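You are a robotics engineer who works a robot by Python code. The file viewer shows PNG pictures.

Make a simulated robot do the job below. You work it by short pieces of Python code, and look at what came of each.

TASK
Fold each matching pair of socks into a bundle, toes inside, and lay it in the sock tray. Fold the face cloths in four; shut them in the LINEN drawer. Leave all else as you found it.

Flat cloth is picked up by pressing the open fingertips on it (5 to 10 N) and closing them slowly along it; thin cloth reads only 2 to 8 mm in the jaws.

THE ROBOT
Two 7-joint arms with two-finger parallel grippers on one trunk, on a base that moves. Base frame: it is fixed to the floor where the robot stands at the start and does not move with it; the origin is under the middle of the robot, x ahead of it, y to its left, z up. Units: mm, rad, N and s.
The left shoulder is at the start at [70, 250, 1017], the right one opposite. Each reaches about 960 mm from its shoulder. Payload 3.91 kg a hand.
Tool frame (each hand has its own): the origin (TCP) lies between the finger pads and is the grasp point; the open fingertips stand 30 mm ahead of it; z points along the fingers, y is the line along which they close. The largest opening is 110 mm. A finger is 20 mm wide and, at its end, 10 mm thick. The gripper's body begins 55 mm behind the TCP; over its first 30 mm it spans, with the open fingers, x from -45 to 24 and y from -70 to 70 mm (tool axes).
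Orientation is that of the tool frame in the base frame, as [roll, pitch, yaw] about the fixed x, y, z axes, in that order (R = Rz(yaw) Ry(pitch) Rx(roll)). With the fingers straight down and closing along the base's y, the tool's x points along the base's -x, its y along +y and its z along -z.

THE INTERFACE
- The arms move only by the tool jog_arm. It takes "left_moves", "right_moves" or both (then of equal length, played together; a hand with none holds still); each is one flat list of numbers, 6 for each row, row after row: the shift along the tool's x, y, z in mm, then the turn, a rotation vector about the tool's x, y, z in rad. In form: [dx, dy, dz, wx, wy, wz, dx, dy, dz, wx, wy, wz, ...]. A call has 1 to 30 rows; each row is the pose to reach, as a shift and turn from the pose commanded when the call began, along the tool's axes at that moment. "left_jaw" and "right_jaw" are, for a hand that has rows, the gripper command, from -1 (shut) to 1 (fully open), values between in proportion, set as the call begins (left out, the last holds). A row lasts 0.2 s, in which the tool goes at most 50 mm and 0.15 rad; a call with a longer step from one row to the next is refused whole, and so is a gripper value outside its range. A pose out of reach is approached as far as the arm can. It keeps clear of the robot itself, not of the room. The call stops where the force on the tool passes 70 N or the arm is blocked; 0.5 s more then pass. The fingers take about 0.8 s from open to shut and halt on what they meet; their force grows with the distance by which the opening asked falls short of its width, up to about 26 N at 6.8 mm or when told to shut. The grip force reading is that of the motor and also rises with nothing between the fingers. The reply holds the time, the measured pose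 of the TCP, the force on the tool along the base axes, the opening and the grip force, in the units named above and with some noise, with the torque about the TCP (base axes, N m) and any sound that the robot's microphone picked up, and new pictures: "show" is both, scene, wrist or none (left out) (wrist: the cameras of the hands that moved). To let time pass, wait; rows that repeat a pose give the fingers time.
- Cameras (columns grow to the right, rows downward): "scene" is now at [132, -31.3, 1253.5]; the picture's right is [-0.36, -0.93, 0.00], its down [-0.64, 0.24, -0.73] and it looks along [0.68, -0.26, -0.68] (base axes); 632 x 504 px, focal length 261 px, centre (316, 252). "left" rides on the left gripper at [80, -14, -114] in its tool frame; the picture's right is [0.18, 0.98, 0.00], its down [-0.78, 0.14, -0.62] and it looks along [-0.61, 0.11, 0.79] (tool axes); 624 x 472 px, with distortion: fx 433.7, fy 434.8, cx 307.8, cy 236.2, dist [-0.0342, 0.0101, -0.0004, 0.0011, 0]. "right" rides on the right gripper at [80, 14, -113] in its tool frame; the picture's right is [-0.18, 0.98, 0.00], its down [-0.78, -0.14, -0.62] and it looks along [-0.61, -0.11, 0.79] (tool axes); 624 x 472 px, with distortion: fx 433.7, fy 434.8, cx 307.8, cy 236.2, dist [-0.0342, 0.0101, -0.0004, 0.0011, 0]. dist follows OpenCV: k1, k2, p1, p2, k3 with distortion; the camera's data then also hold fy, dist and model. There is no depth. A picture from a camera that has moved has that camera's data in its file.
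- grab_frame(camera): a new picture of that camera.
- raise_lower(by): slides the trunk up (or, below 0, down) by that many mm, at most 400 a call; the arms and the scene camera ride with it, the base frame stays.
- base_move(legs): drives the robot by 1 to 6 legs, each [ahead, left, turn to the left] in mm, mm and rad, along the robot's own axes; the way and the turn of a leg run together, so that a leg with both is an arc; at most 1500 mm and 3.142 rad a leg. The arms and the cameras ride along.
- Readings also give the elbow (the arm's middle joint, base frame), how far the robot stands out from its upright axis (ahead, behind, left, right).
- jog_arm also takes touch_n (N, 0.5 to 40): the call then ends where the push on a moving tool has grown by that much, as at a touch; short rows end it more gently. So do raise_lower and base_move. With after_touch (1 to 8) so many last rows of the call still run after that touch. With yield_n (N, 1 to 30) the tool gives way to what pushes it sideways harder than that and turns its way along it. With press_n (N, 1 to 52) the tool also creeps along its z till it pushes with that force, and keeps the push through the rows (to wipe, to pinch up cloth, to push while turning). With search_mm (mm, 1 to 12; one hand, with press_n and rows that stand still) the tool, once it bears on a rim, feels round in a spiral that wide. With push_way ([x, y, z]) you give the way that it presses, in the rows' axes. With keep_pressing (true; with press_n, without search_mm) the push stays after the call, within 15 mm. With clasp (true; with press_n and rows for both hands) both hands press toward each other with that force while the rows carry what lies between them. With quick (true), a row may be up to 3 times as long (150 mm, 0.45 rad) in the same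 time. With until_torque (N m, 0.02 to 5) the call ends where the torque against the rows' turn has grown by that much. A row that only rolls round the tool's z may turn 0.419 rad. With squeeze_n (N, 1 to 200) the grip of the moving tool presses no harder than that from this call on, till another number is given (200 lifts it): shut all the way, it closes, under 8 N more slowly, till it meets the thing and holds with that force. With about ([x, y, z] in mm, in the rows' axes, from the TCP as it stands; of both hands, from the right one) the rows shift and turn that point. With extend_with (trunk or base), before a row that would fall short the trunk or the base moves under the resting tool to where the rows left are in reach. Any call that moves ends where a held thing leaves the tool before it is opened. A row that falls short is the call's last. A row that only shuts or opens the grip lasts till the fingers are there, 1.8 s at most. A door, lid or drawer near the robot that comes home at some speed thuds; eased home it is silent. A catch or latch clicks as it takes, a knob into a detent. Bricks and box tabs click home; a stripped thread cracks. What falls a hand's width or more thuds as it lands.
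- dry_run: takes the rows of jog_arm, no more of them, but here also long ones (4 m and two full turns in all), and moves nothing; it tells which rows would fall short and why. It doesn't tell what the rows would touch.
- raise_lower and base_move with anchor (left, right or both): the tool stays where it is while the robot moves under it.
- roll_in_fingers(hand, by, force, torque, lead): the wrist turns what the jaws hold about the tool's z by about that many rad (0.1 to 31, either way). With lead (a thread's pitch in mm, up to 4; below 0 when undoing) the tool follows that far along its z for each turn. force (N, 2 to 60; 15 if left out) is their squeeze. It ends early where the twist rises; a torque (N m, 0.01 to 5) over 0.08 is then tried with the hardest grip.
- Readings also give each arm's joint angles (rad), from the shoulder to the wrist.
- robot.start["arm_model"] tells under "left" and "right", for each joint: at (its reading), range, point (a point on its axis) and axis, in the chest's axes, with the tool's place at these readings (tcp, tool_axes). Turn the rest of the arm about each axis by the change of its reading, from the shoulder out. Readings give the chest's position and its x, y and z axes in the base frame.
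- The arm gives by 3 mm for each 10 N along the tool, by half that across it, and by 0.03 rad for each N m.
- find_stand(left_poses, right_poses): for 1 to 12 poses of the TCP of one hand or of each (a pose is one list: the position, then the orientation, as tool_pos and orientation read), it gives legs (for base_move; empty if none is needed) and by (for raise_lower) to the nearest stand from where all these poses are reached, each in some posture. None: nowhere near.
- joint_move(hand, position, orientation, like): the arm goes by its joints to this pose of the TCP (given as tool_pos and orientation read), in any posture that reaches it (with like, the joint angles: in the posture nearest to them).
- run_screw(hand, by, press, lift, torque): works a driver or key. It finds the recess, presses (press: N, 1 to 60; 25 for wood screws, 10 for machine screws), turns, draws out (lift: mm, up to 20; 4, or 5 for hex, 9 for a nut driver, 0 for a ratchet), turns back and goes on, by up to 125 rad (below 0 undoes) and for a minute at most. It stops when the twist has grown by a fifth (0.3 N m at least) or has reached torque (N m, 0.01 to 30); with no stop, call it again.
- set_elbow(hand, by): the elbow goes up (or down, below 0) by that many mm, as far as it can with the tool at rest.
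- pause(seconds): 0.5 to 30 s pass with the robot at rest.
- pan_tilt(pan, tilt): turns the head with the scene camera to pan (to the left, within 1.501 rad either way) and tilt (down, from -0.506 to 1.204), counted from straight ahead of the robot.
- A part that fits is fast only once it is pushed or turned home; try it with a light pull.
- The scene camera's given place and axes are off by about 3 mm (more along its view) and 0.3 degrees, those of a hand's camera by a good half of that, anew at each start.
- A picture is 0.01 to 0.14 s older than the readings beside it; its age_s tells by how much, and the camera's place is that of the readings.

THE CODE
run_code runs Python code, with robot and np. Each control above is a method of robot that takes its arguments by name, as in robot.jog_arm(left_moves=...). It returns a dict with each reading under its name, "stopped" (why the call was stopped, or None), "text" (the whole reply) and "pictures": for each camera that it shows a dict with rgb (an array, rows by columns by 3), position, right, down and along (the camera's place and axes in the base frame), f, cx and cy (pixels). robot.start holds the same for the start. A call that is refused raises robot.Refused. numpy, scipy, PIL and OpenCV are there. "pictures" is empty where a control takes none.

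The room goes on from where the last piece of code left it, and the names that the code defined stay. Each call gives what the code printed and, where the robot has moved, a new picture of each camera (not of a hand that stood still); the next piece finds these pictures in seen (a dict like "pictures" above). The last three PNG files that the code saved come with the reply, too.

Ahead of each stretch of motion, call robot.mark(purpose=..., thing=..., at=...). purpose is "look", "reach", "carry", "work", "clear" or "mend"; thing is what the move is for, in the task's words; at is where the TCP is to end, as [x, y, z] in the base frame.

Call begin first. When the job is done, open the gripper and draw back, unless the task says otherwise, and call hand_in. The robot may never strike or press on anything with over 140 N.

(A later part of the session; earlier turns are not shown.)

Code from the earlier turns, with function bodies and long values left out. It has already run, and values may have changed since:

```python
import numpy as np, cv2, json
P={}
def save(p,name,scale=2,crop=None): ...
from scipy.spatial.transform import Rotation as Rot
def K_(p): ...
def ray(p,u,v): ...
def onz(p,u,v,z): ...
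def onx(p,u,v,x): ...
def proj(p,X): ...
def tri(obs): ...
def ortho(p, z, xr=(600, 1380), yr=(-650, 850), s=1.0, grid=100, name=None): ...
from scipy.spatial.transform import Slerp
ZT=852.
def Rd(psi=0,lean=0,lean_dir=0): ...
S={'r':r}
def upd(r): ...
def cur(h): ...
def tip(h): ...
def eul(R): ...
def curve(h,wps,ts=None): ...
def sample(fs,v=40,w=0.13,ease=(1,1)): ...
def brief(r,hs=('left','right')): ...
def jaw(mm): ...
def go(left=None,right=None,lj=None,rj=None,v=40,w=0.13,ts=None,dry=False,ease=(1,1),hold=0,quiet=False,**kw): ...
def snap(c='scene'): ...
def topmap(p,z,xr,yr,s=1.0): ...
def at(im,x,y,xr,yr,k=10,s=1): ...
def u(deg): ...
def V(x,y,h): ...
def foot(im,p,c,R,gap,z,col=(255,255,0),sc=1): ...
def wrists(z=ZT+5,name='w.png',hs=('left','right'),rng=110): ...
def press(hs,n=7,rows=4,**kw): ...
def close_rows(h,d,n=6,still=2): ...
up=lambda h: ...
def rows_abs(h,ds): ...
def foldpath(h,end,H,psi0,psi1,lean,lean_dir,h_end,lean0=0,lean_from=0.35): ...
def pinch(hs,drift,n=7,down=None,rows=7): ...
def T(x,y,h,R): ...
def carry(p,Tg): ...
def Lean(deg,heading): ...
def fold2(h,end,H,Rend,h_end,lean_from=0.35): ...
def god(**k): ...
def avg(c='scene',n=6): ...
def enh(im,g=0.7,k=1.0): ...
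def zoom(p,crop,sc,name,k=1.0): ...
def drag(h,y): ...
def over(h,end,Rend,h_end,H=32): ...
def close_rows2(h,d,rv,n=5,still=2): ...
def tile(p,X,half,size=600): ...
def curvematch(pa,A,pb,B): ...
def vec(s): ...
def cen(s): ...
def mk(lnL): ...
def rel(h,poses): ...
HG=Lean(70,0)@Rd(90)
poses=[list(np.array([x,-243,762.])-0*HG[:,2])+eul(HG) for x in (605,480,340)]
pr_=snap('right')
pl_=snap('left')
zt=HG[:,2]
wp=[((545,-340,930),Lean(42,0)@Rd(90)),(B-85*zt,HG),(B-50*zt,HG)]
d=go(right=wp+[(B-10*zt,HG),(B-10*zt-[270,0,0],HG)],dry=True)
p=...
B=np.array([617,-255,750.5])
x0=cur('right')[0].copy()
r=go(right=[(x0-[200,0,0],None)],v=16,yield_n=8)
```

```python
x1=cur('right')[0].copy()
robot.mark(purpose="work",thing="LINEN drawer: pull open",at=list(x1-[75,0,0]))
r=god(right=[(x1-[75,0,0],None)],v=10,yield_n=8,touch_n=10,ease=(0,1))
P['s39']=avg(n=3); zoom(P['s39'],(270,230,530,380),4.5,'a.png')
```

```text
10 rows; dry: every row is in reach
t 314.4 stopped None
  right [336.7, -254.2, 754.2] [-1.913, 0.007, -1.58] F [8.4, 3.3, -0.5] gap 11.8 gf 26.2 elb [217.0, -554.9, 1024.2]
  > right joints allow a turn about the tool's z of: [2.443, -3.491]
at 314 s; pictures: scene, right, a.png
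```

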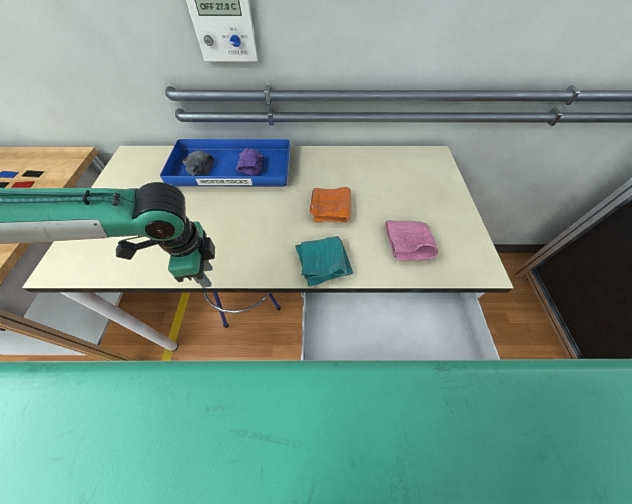

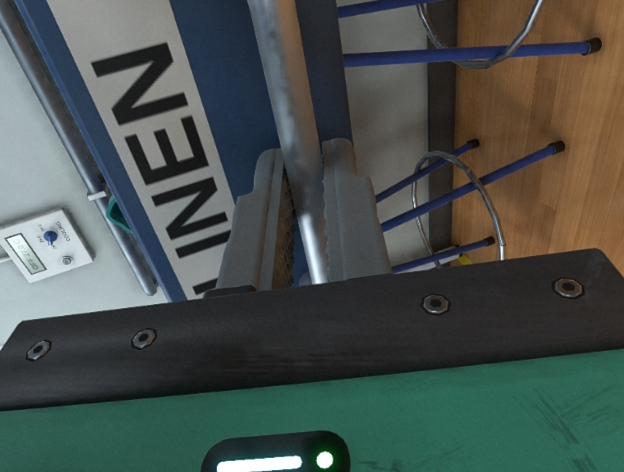

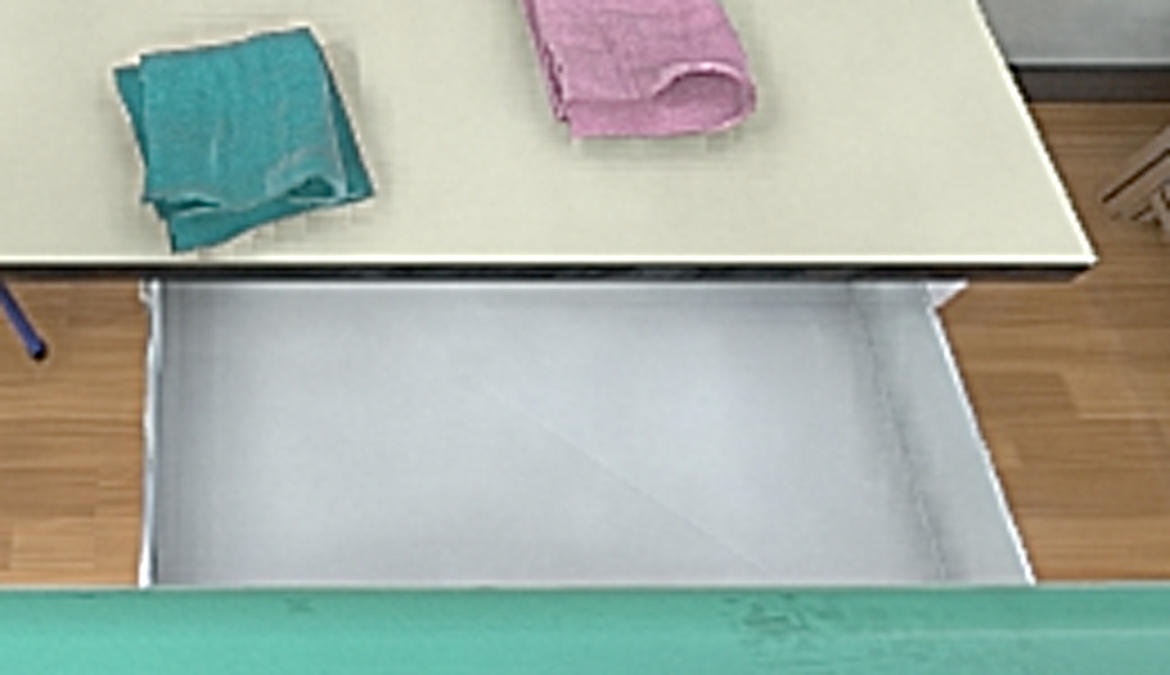

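```python
p=P['s39']; top=onz(p,498.9,358,812); print('wall top',top,'left',onz(p,302.5,358,812))
for z in (720,730,740): print(z,onz(p,478.9,356.7,z),onz(p,307,356,z))
HP=cur('right')[0].copy(); zt=HG[:,2]
robot.mark(purpose="clear",thing="LINEN drawer handle",at=list(HP-45*zt))
r=go(right=[(HP-15*zt,HG),(HP-48*zt,HG)],rj=40,v=20,ease=(1,0),hold=0)
robot.mark(purpose="reach",thing="teal and pink face cloths (folded edge)",at=list(V(796,-47,8)))
Rr=[((292,-285,850),Lean(68,0)@Rd(90)),((340,-320,915),Lean(58,0)@Rd(90)),((560,-345,975),Lean(30,0)@Rd(90)),(V(800,-342,100),Lean(5,0)@Rd(88)),(V(862,-338,70),Rd(87))]
L=[(V(635,190,150),Rd(-80)),(V(670,150,148),Rd(-80)),(V(740,40,120),Rd(-80)),(V(790,-35,70),Rd(-80)),(V(796,-47,45),Rd(-80))]
r=god(left=L,right=Rr,ts=[0.13,0.26,0.58,0.9,1],v=42,w=0.14,lj=46,rj=46)
wrists(z=ZT+14,rng=110)
```

```text
wall top [ 470.2 -516.   812. ] left [469.7  -1.  812. ]
720 [ 492.7 -519.1  720. ] [494.2  -9.7 720. ]
730 [ 490.6 -513.2  730. ] [492.1 -10.  730. ]
740 [ 488.5 -507.3  740. ] [490.  -10.4 740. ]
t 315.8 stopped None
  right [287.2, -255.4, 771.4] [-1.922, -0.004, -1.569] F [0.1, -0.2, -0.2] gap 39.7 gf 0.1 elb [194.8, -558.0, 1031.9]
  > right joints allow a turn about the tool's z of: [2.443, -3.491]
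20 rows; dry: right hand would fall short: row 7, 8, 9, 10, 11, 12, 13, 14, 15, 16, 17, 18, 19, 20 (row 7: joint 4 at its end (1 is at the shoulder); short by 40.0 mm and 0.087 rad; another posture of the arm reaches the last pose; with extend_with the robot looks for a place from which the rows are in reach)
NOT MOVED
at 316 s; pictures: scene, right, w.png
```

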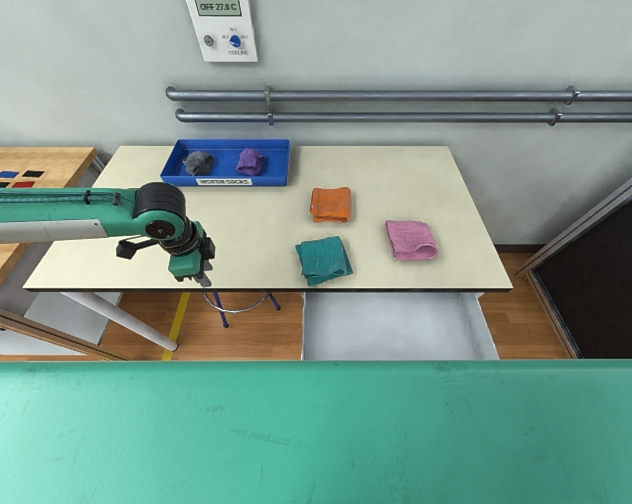

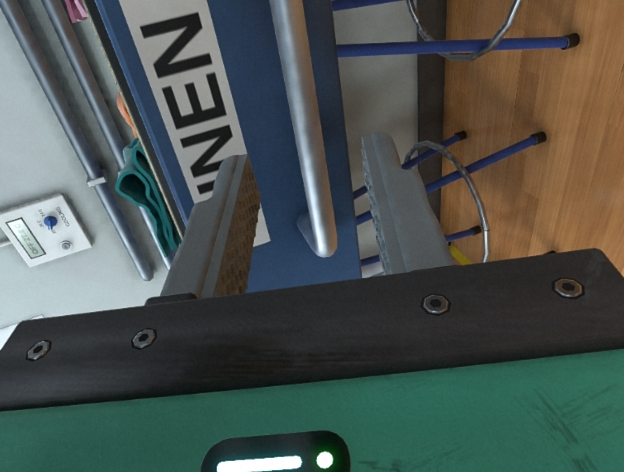

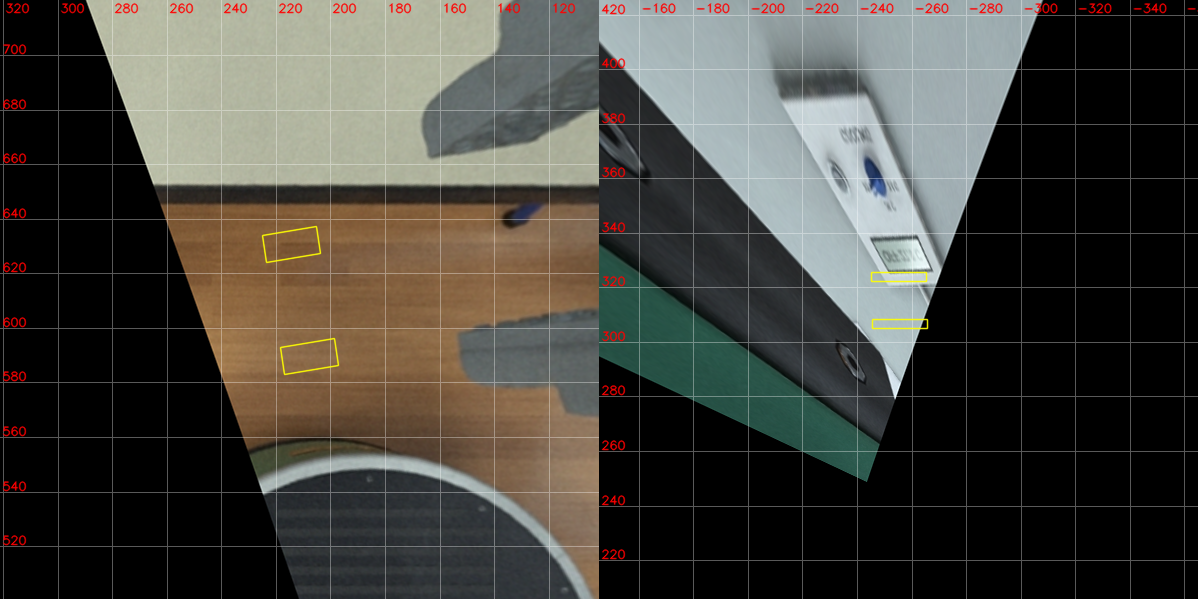

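```python
Rr=[((292,-265,850),Lean(71,0)@Rd(90)),((375,-285,890),Lean(70,0)@Rd(90)),((520,-320,902),Lean(64,0)@Rd(90)),((645,-335,935),Lean(50,0)@Rd(90)),((790,-340,968),Lean(18,0)@Rd(88)),(V(862,-338,70),Rd(87))]
L=[(V(625,200,150),Rd(-80)),(V(645,180,149),Rd(-80)),(V(690,120,140),Rd(-80)),(V(740,40,115),Rd(-80)),(V(785,-30,72),Rd(-80)),(V(796,-47,45),Rd(-80))]
r=god(left=L,right=Rr,ts=[0.1,0.22,0.42,0.6,0.85,1],v=42,w=0.14,lj=46,rj=46)
wrists(z=ZT+14,rng=110)
```

```text
20 rows; dry: every row is in reach
t 320.8 stopped None
  left [795.8, -46.4, 928.1] [-3.138, -0.002, 1.742] F [-0.3, -0.3, -0.3] gap 45.4 gf 0.1 elb [653.9, 277.0, 1242.0]
  right [862.3, -335.8, 950.3] [3.138, 0.002, -1.616] F [-0.1, -0.2, -0.2] gap 45.8 gf 0.1 elb [546.9, -533.9, 1173.1]
  > left joints allow a turn about the tool's z of: [2.793, -3.142]
  > right joints allow a turn about the tool's z of: [4.887, -2.094]
at 321 s; pictures: scene, right, left, w.png
```

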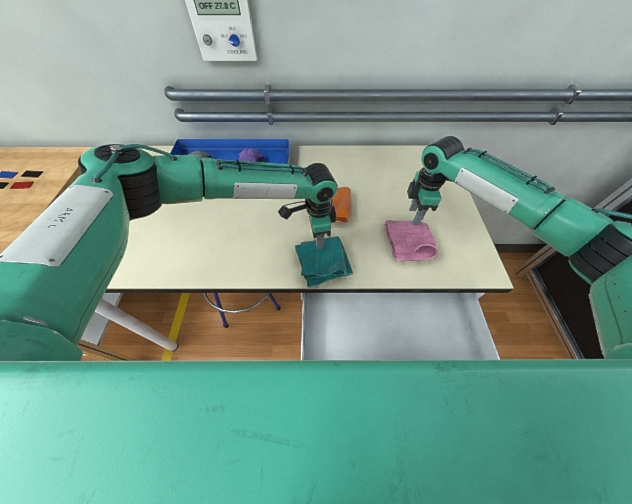

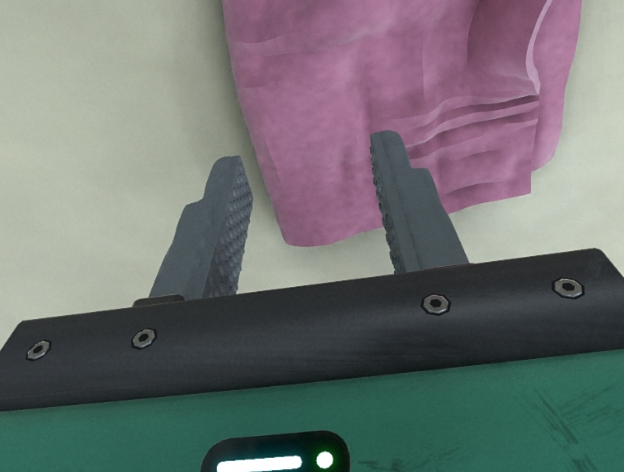

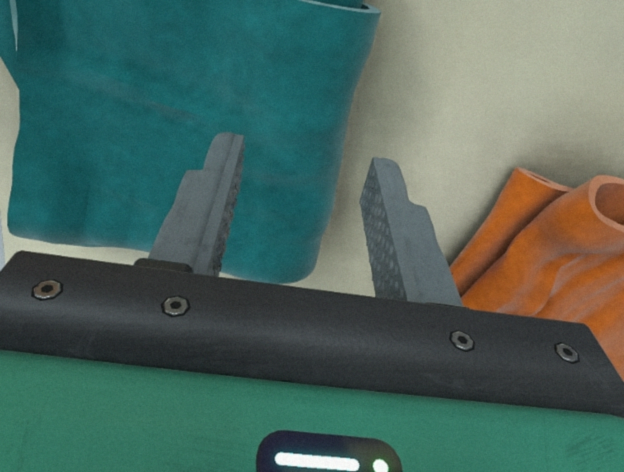

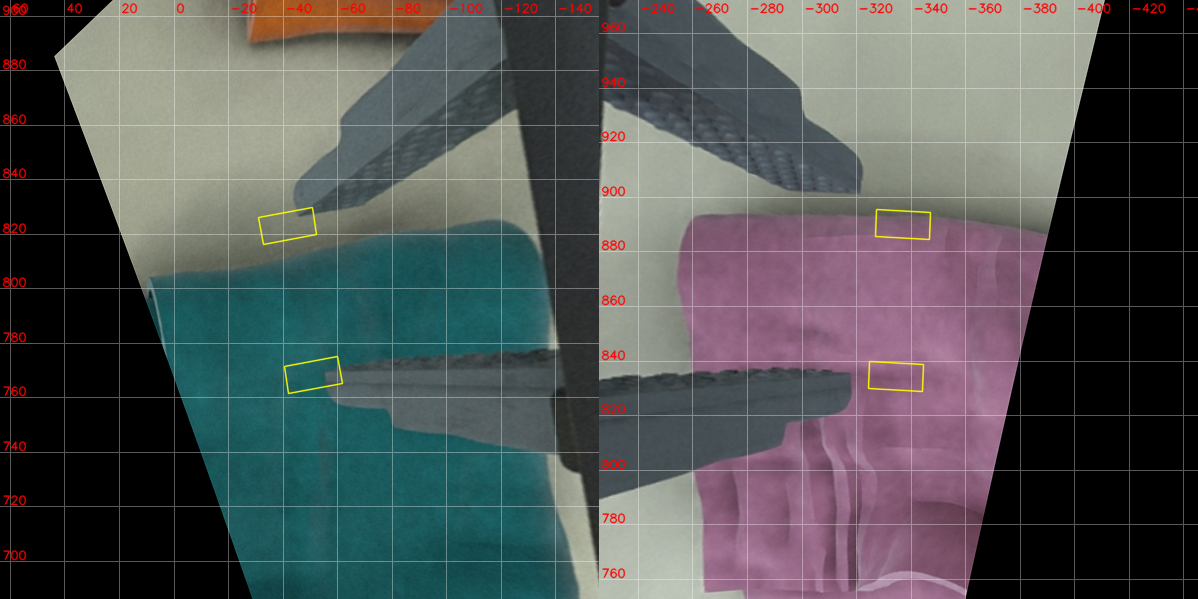

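```python
robot.mark(purpose="reach",thing="teal face cloth (folded edge)",at=list(V(784,-52,7)))
r=go(left=[(V(799,-49,18),Rd(-80))],v=16,ease=(1,0))
r=pinch(('left',),{'left':-15*u(10)},n=6,down={'left':[0,0,-3]},rows=6)
zoom(avg('left',2),(100,0,520,290),2.4,'a.png'); ortho(avg(n=3),868,xr=(620,920),yr=(-200,100),s=2,grid=50,name='b.png')
```

```text
t 321.7 stopped None
  left [799.1, -49.6, 899.9] [3.137, -0.002, 1.751] F [-0.1, 0.5, 0.7] gap 45.8 gf 0.1 elb [653.0, 266.1, 1227.9]
  > left joints allow a turn about the tool's z of: [2.793, -3.84]
t 323.1 stopped None
  left [799.6, -49.3, 895.0] [3.14, -0.002, 1.751] F [0.1, 0.4, 4.8] gap 45.4 gf 0.0 elb [652.0, 264.9, 1224.9]
  > left_mean force: [0.21, 0.31, 4.56]
  > right_mean force: [-0.24, -0.32, -0.1]
  > left joints allow a turn about the tool's z of: [2.793, -3.84]
t 325.0 stopped None
  left [785.7, -51.3, 895.0] [3.135, 0.003, 1.75] F [2.7, 0.0, 6.8] gap 11.8 gf 17.8 elb [652.1, 270.0, 1224.0]
  > left_mean force: [2.41, 0.29, 6.35]
  > right_mean force: [-0.25, -0.31, -0.12]
  > left joints allow a turn about the tool's z of: [2.793, -3.142]
at 325 s; pictures: scene, left, a.png, b.png
```

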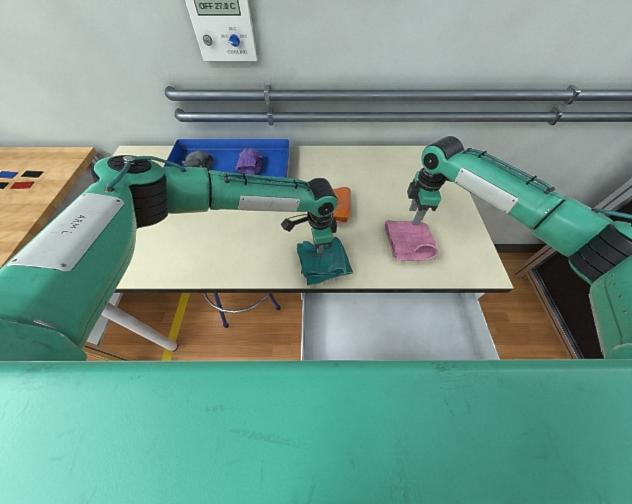

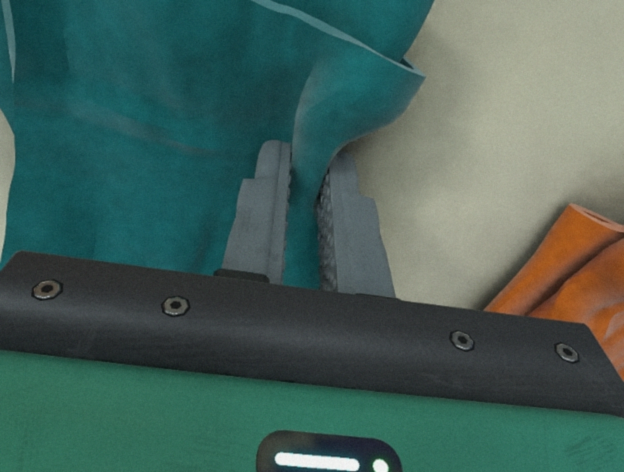

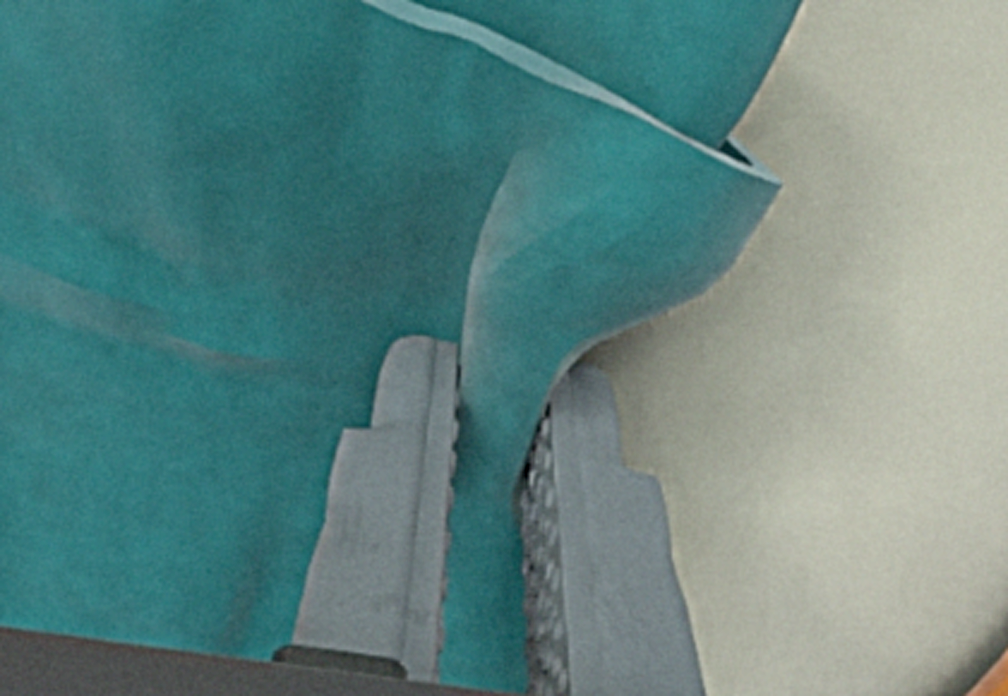

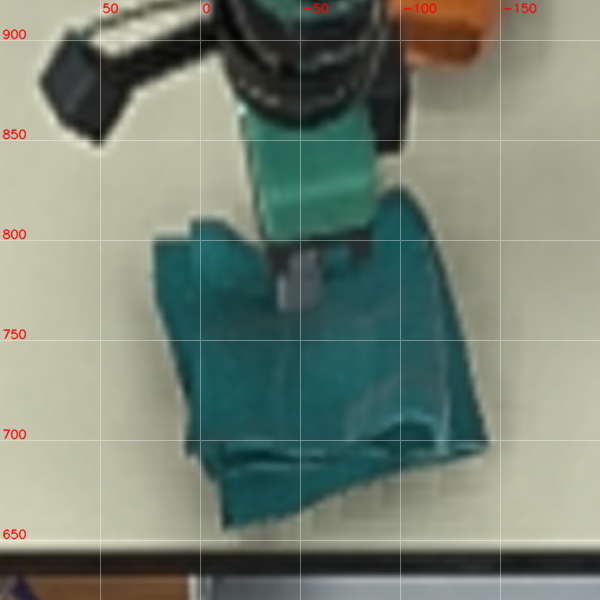

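```python
def spose(Pin,g,al,head,psi):
    """inner fingertip's edge at Pin, jaws g apart toward heading head, outer finger dipped by al degrees"""
    R=Lean(al,head+180)@Rd(psi); c=np.cos(np.radians(al))*u(head)-up(np.sin(np.radians(al)))
    return np.array(Pin,float)+c*g/2-30*R[:,2],R
robot.mark(purpose="mend",thing="teal face cloth: grip the folded edge with all layers",at=list(spose([776,-53,ZT+13],12,28,10,-80)[0]))
r=god(left=[spose([764,-55,ZT+22],50,3,10,-80),spose([774,-53,ZT+24],50,11,10,-80)],lj=50,v=10,squeeze_n=200,ease=(0,1))
zoom(avg('left',2),(100,0,520,290),2.4,'a.png'); wrists(z=ZT+14,hs=('left',),rng=110)
```

```text
4 rows; dry: every row is in reach
t 326.3 stopped None
  left [802.7, -48.5, 897.5] [-2.945, -0.002, 1.744] F [-0.2, 0.1, 0.1] gap 49.9 gf 0.8 elb [649.9, 255.9, 1210.1]
  > left joints allow a turn about the tool's z of: [2.618, -3.316]
at 326 s; pictures: scene, left, a.png, w.png
```

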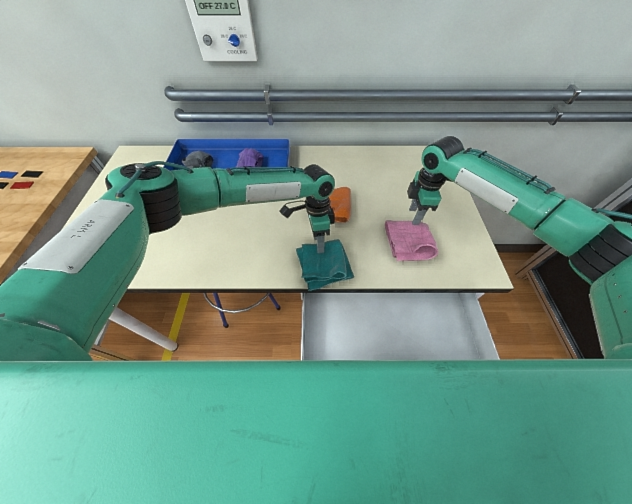

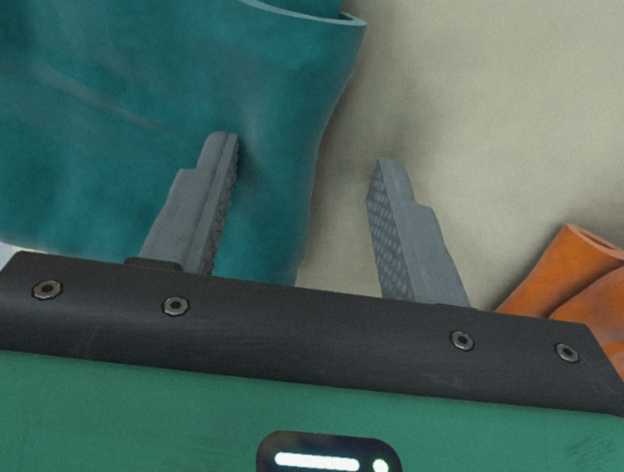

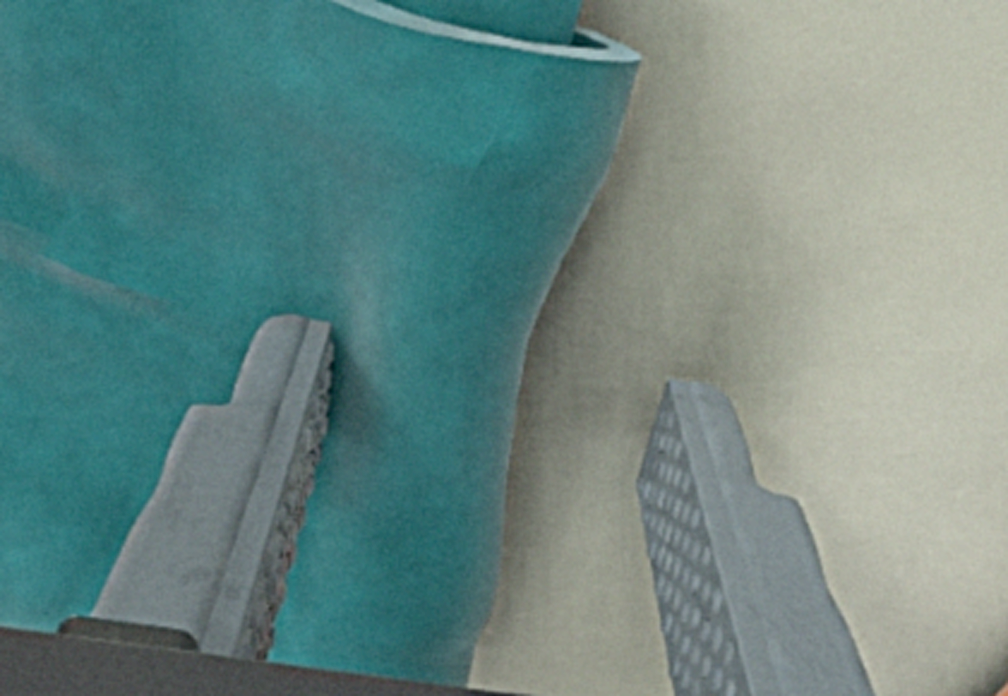

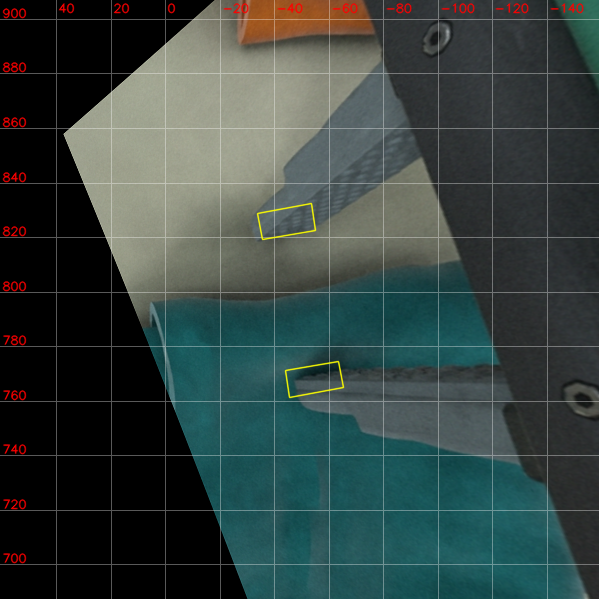

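```python
def spine_pinch(h,Pxy,head,psi,g0=50,n=5,steps=((34,15),(22,21),(0,28))):
    hh=13.5
    r=go(**{h:[spose([*Pxy,ZT+hh+3],g0,11,head,psi)]},v=12,quiet=True)
    r=upd(robot.jog_arm(**{h+'_moves':[0.]*6*5},press_n=n)); brief(r,(h,))
    R=cur(h)[1]; c=np.cos(np.radians(11))*u(head)-up(np.sin(np.radians(11)))
    Pin=tip(h)-c*r[h+'_finger_gap']/2; print('inner tip',Pin,'moment',r[h+'_moment'])
    for g,al in steps:
        p1,R1=spose(Pin,max(g,12),al,head,psi); p0,Q=cur(h); sl=Slerp([0,1],Rot.from_matrix([Q,R1]))
        poses=[(p0+(p1-p0)*s,sl(s).as_matrix()) for s in ((0.6,1) if g else (0.6,1,1,1))]
        r=upd(robot.jog_arm(**{h+'_moves':rel(h,poses),h+'_jaw':jaw(g)},press_n=n,squeeze_n=200))
        print(g,al,'gap',r[h+'_finger_gap'],'F',r[h+'_wrist_force'],'M',r[h+'_moment'],'tip',tip(h),'gf',r[h+'_gripper_force'],r['stopped'])
    return r
r=go(left=[spose([773,-53,ZT+31],50,11,10,-80),spose([759,-56,ZT+30],50,11,10,-80)],v=12,quiet=True,ease=(0,0))
r=spine_pinch('left',[758,-56],10,-80)
zoom(avg('left',2),(100,0,520,290),2.4,'a.png'); ortho(avg(n=3),868,xr=(600,900),yr=(-200,100),s=2,grid=50,name='b.png')
```

```text
t 330.0 stopped None
  left [786.9, -50.8, 889.8] [-2.95, 0.002, 1.749] F [1.5, 0.0, 3.6] gap 49.6 gf 0.0 elb [649.0, 260.9, 1206.9]
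  > left_mean force: [0.6, -0.01, 2.15]
  > right_mean force: [-0.24, -0.36, -0.14]
  > left joints allow a turn about the tool's z of: [2.618, -3.316]
inner tip [757.3 -56.1 865.1] moment [0.01, 0.11, -0.02]
34 15 gap 34.2 F [-0.2, 0.2, 3.8] M [0.01, 0.13, -0.03] tip [772.8 -53.1 860.6] gf 0.7 None
22 21 gap 21.8 F [1.1, 0.2, 3.6] M [0.05, -0.02, -0.01] tip [768.  -54.9 861. ] gf 2.2 None
0 28 gap 11.2 F [1.0, -0.1, 4.5] M [0.05, -0.03, -0.03] tip [763.4 -55.2 862.8] gf 24.5 None
at 333 s; pictures: scene, left, a.png, b.png
```

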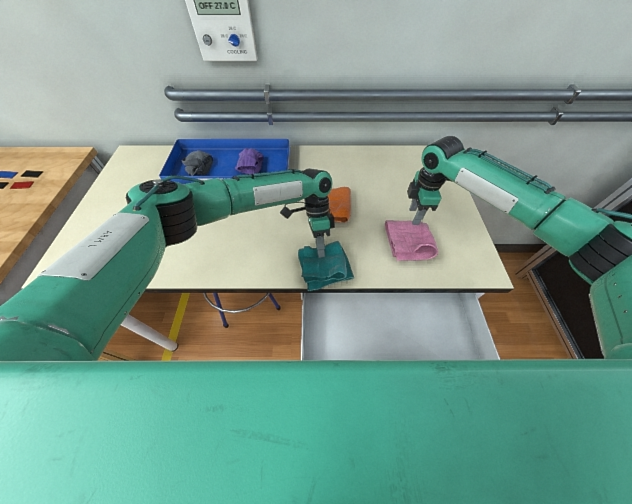

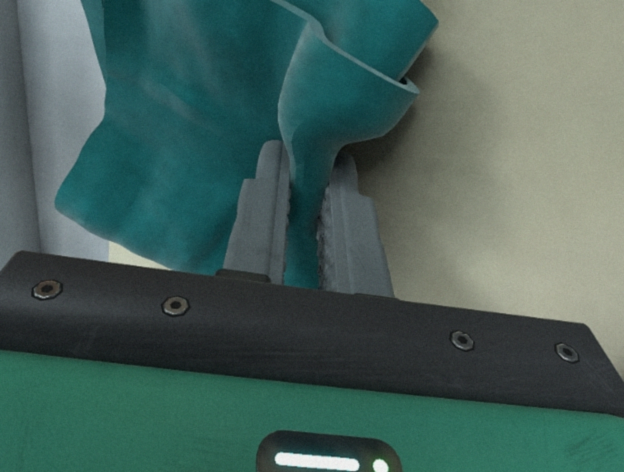

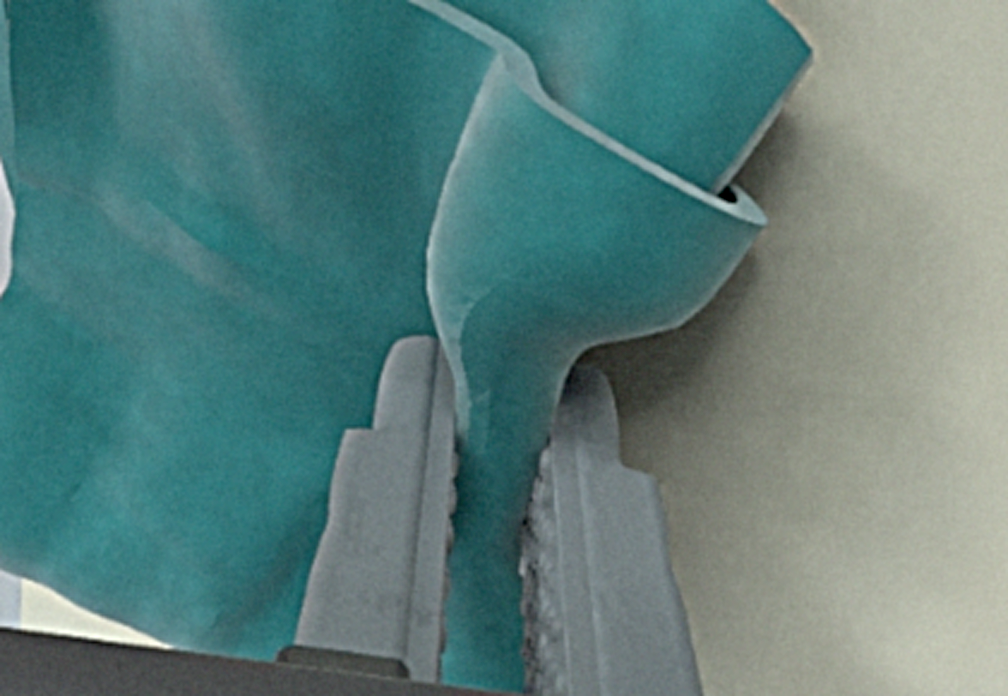

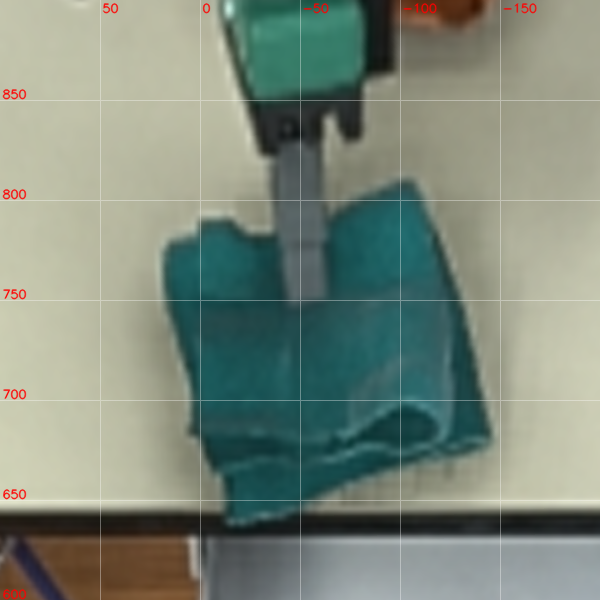

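```python
robot.mark(purpose="carry",thing="teal face cloth to the LINEN drawer",at=[520,-95,775])
r=god(left=[T(752,-57,60,Lean(20,190)@Rd(-80)),T(715,-68,125,Lean(8,188)@Rd(-84)),T(640,-90,135,Rd(-90)),T(605,-95,75,Rd(-90))],v=22)
zoom(avg('left',1),(60,0,560,290),2,'a.png'); P['s41']=snap(); zoom(P['s41'],(260,220,400,360),6,'b.png')
```

```text
16 rows; dry: every row is in reach
t 336.4 stopped None
  left [604.2, -94.1, 954.8] [-3.14, -0.002, 1.571] F [0.5, 0.1, -0.3] gap 10.9 gf 24.2 elb [657.0, 260.0, 1244.1]
  > left joints allow a turn about the tool's z of: [3.142, -3.142]
at 337 s; pictures: scene, left, a.png, b.png
```

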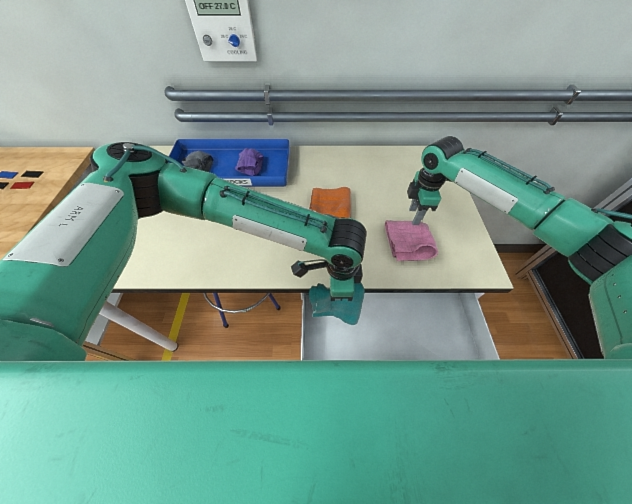

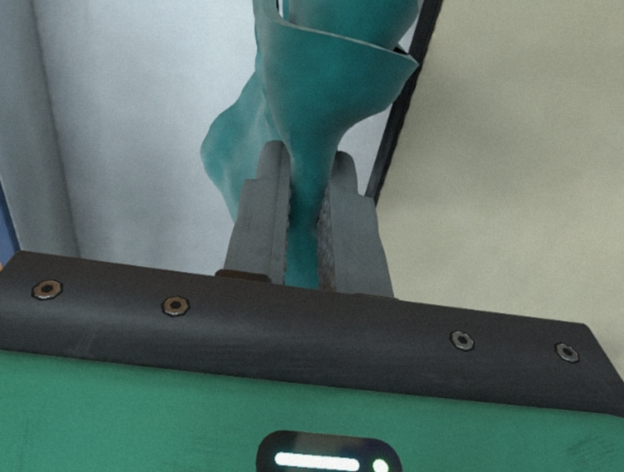

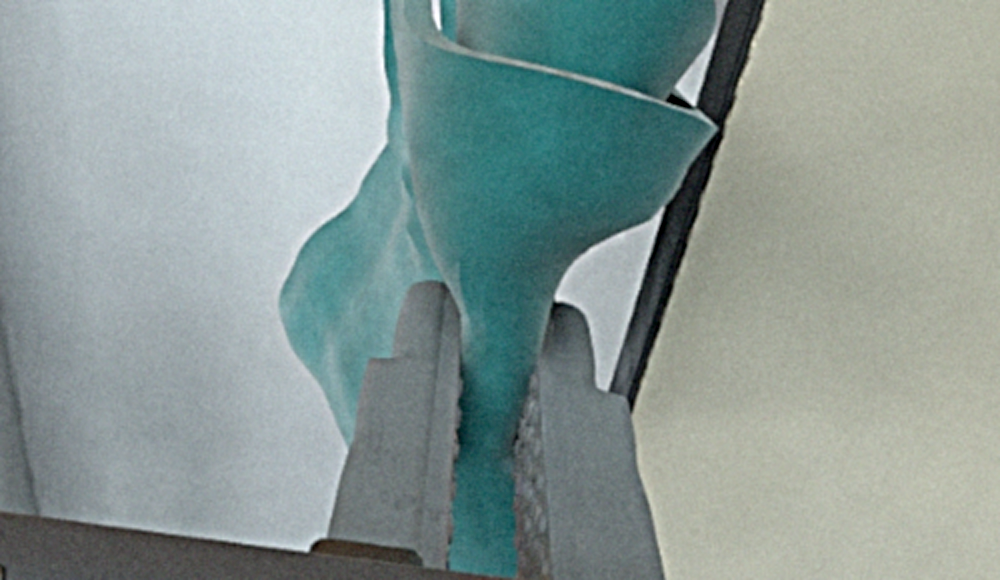

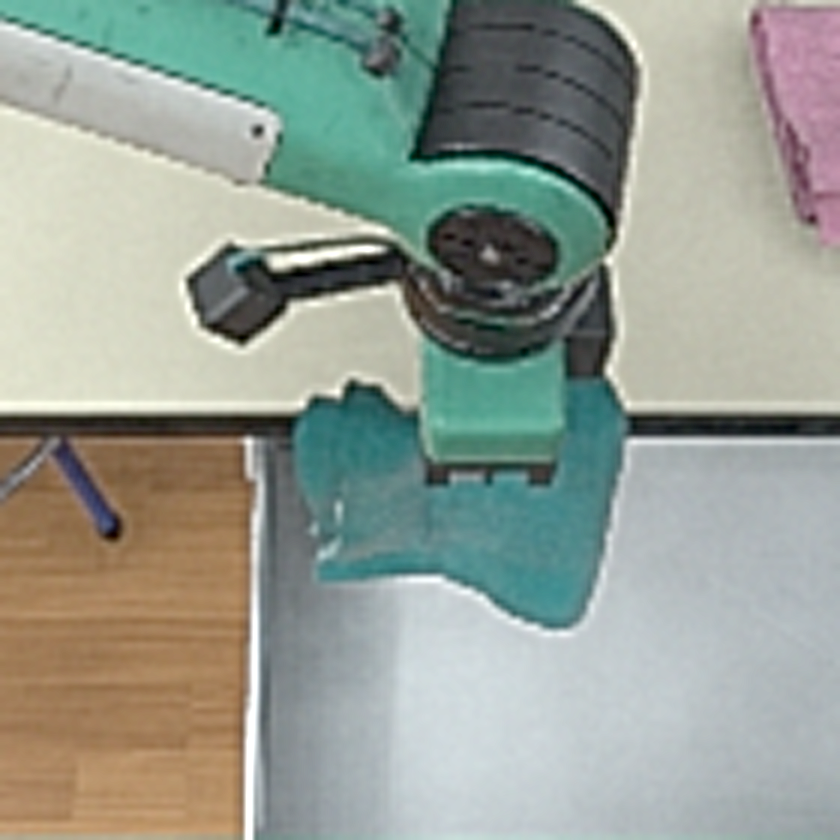

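```python
p=avg('scene',6); P['s30']=p
save(p,'a.png',2)
save(snap('left'),'b.png',1.5)
save(snap('right'),'c.png',1.5)
brief(S['r'])
print(cur('left')[1])
```

```text
t 336.4 stopped None
  left [604.2, -94.1, 954.8] [-3.14, -0.002, 1.571] F [0.5, 0.1, -0.3] gap 10.9 gf 24.2 elb [657.0, 260.0, 1244.1]
  right [862.3, -335.9, 950.3] [3.138, 0.002, -1.616] F [-0.1, -0.5, -0.2] gap 45.8 gf 0.1 elb [546.9, -533.9, 1173.1]
  > left joints allow a turn about the tool's z of: [3.142, -3.142]
[[-0.  1. -0.]
 [ 1.  0.  0.]
 [ 0. -0. -1.]]
at 338 s; pictures: a.png, b.png, c.png
```

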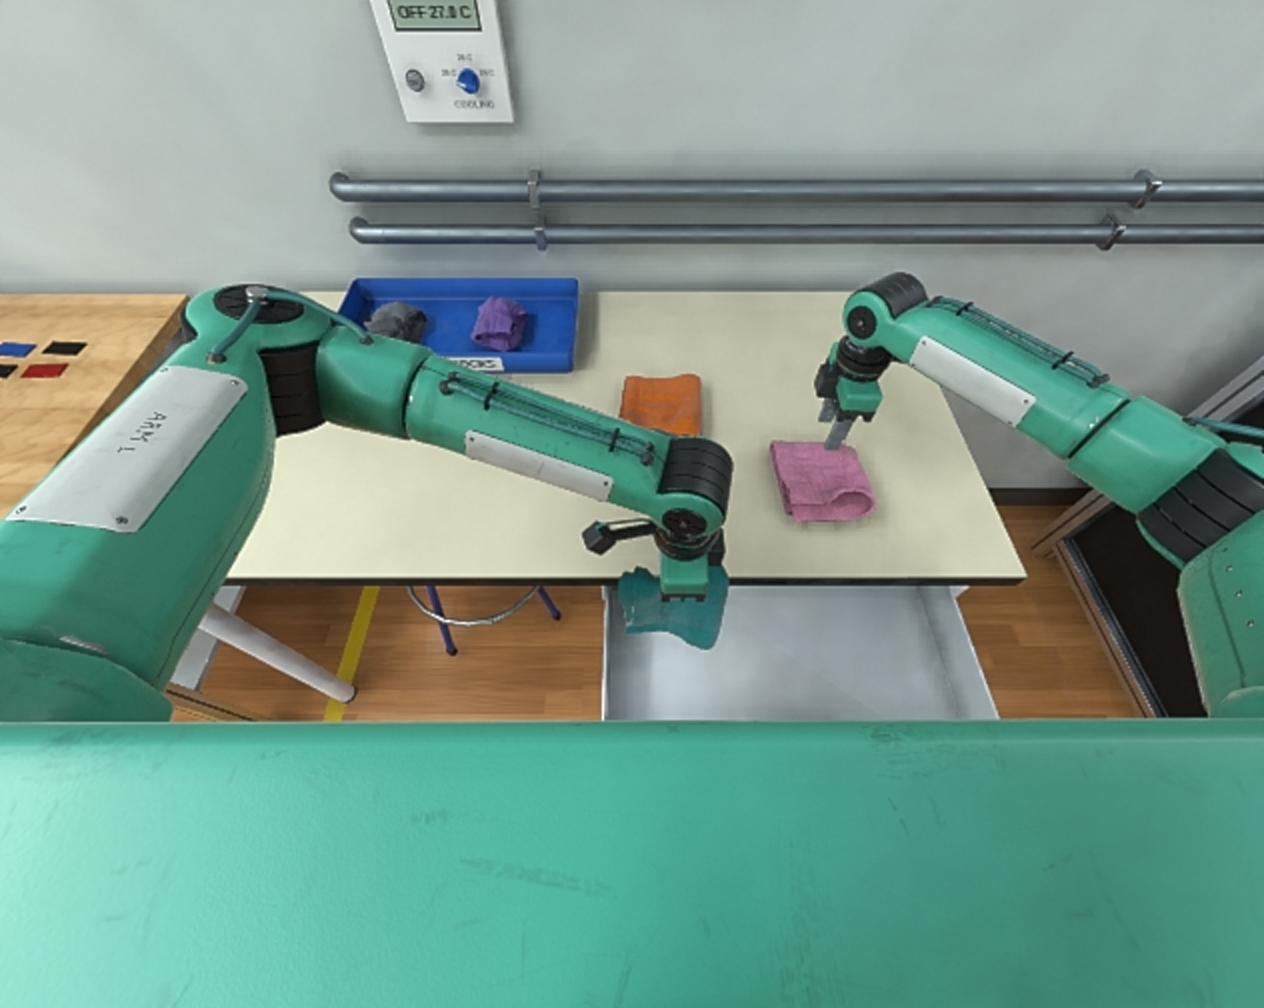

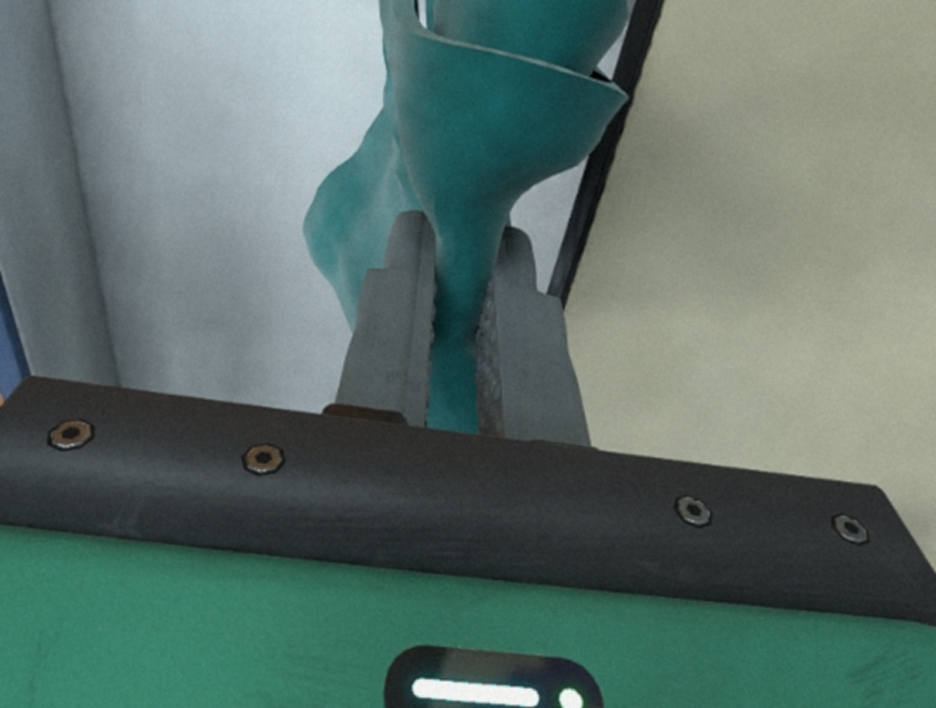

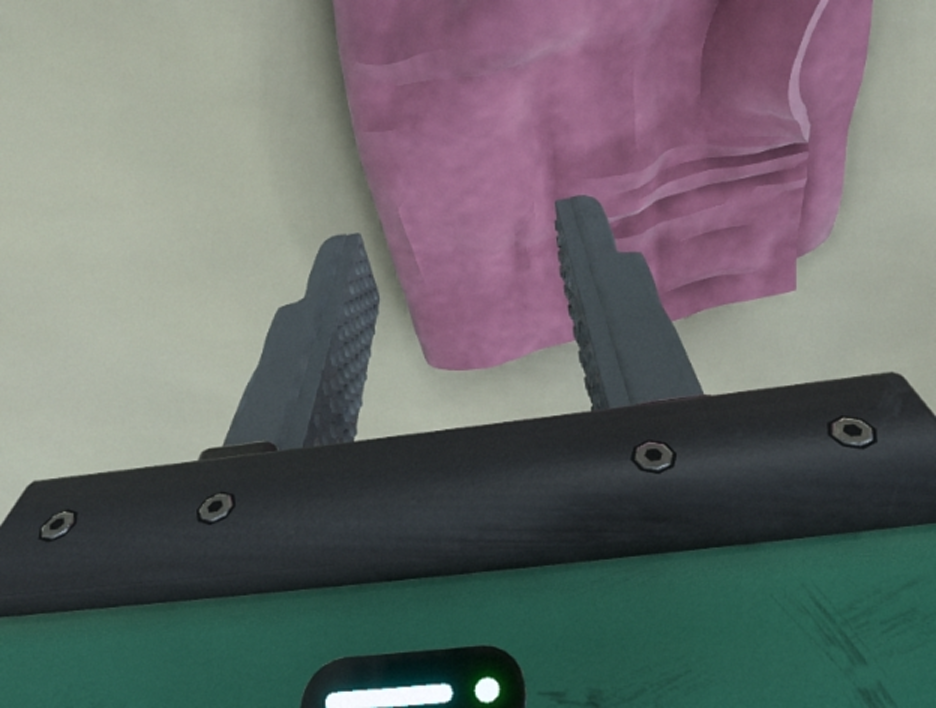

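```python
p=P['s30']
zoom(p,(290,265,390,365),10,'a.png')
for nm,(uu,vv) in dict(TL=(310,288),BL=(312,315),BR=(355,324),TR=(364,286),R=(363,305)).items():
    print(nm,[onx(p,uu,vv,x).round() for x in (570,604,630)])
for uu,vv in ((303,295),(302,355),(305,300),(306,355)):
    print(onz(p,uu,vv,812).round(),onz(p,uu,vv,729).round())
```

```text
TL [array([ 570.,  -25., 1025.]), array([604., -23., 955.]), array([630., -22., 901.])]
BL [array([570., -27., 861.]), array([604., -25., 767.]), array([630., -24., 696.])]
BR [array([ 570., -151.,  786.]), array([ 604., -167.,  683.]), array([ 630., -178.,  604.])]
TR [array([ 570., -140., 1035.]), array([ 604., -153.,  966.]), array([ 630., -164.,  913.])]
R [array([ 570., -153.,  930.]), array([ 604., -169.,  847.]), array([ 630., -181.,  783.])]
[650.   1. 812.] [687.   6. 729.]
[479.  -1. 812.] [496.   4. 729.]
[634.  -5. 812.] [669.  -1. 729.]
[479. -11. 812.] [496.  -8. 729.]
at 338 s; pictures: a.png
```

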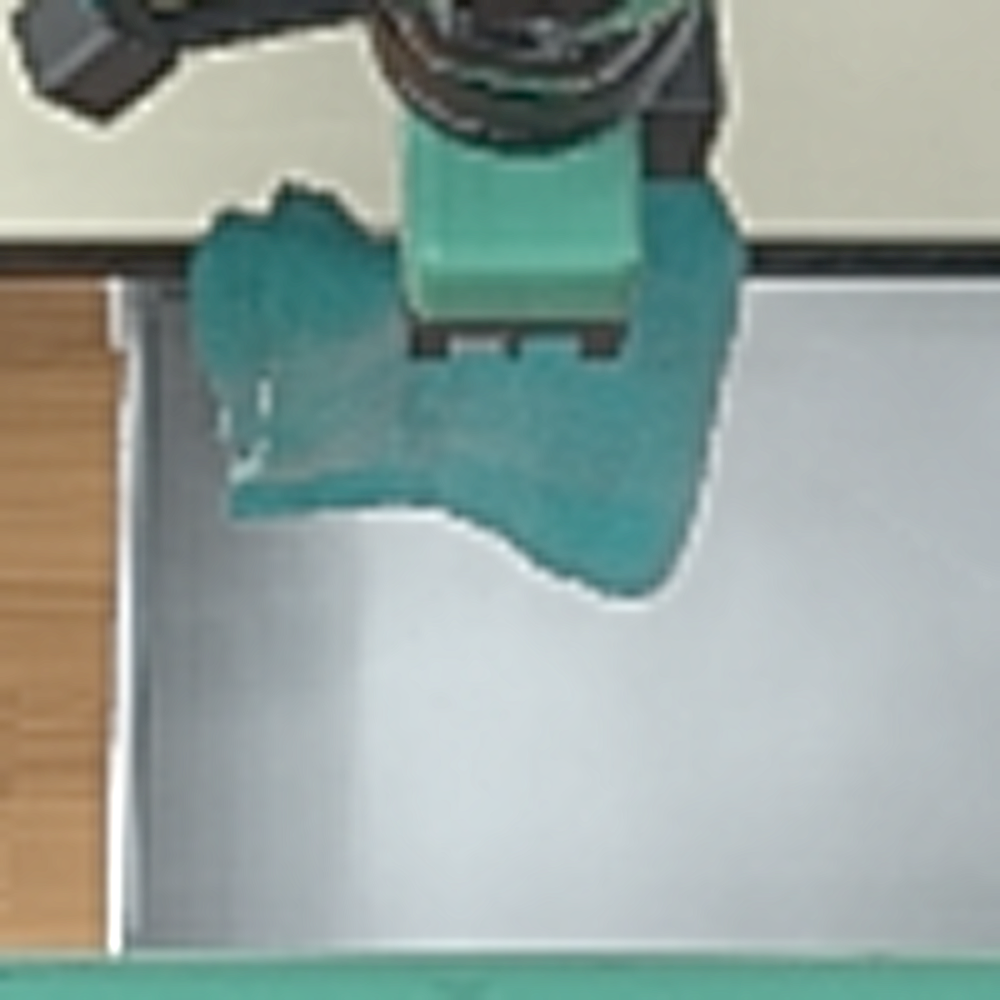

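```python
pl=snap('left')
print(tri([(P['s30'],353,324.5),(pl,203,157)]))
ZF=729
def D(x,y,z,R): return (np.array([x,y,z],float)-30*R[:,2],R)
RL=lambda a: Lean(a,0)@Rd(-90)
robot.mark(purpose='carry',thing='teal face cloth into the LINEN drawer',at=[523,-92,780])
wp=[D(604,-93,890,RL(16)),D(604,-92,856,RL(30))]
full=wp+[D(585,-92,825,RL(30)),D(562,-92,795,RL(30)),D(545,-92,770,RL(28)),D(536,-92,752,RL(25))]
go(left=full,dry=True)
god(left=wp,v=20,touch_n=None) if False else god(left=wp,v=20)
p=avg('scene',4); zoom(p,(280,255,400,365),8,'a.png'); save(snap('left'),'b.png',1.5); P['s31']=p
```

```text
(array([ 550.4, -138. ,  845.4]), [1.6, 1.6])
10 rows; dry: every row is in reach
7 rows; dry: every row is in reach
t 339.4 stopped None
  left [588.9, -92.5, 882.4] [2.616, -0.002, 1.571] F [0.2, 0.1, -0.3] gap 10.9 gf 23.4 elb [651.1, 202.8, 1206.1]
  > left joints allow a turn about the tool's z of: [4.189, -3.84]
at 340 s; pictures: scene, left, a.png, b.png
```

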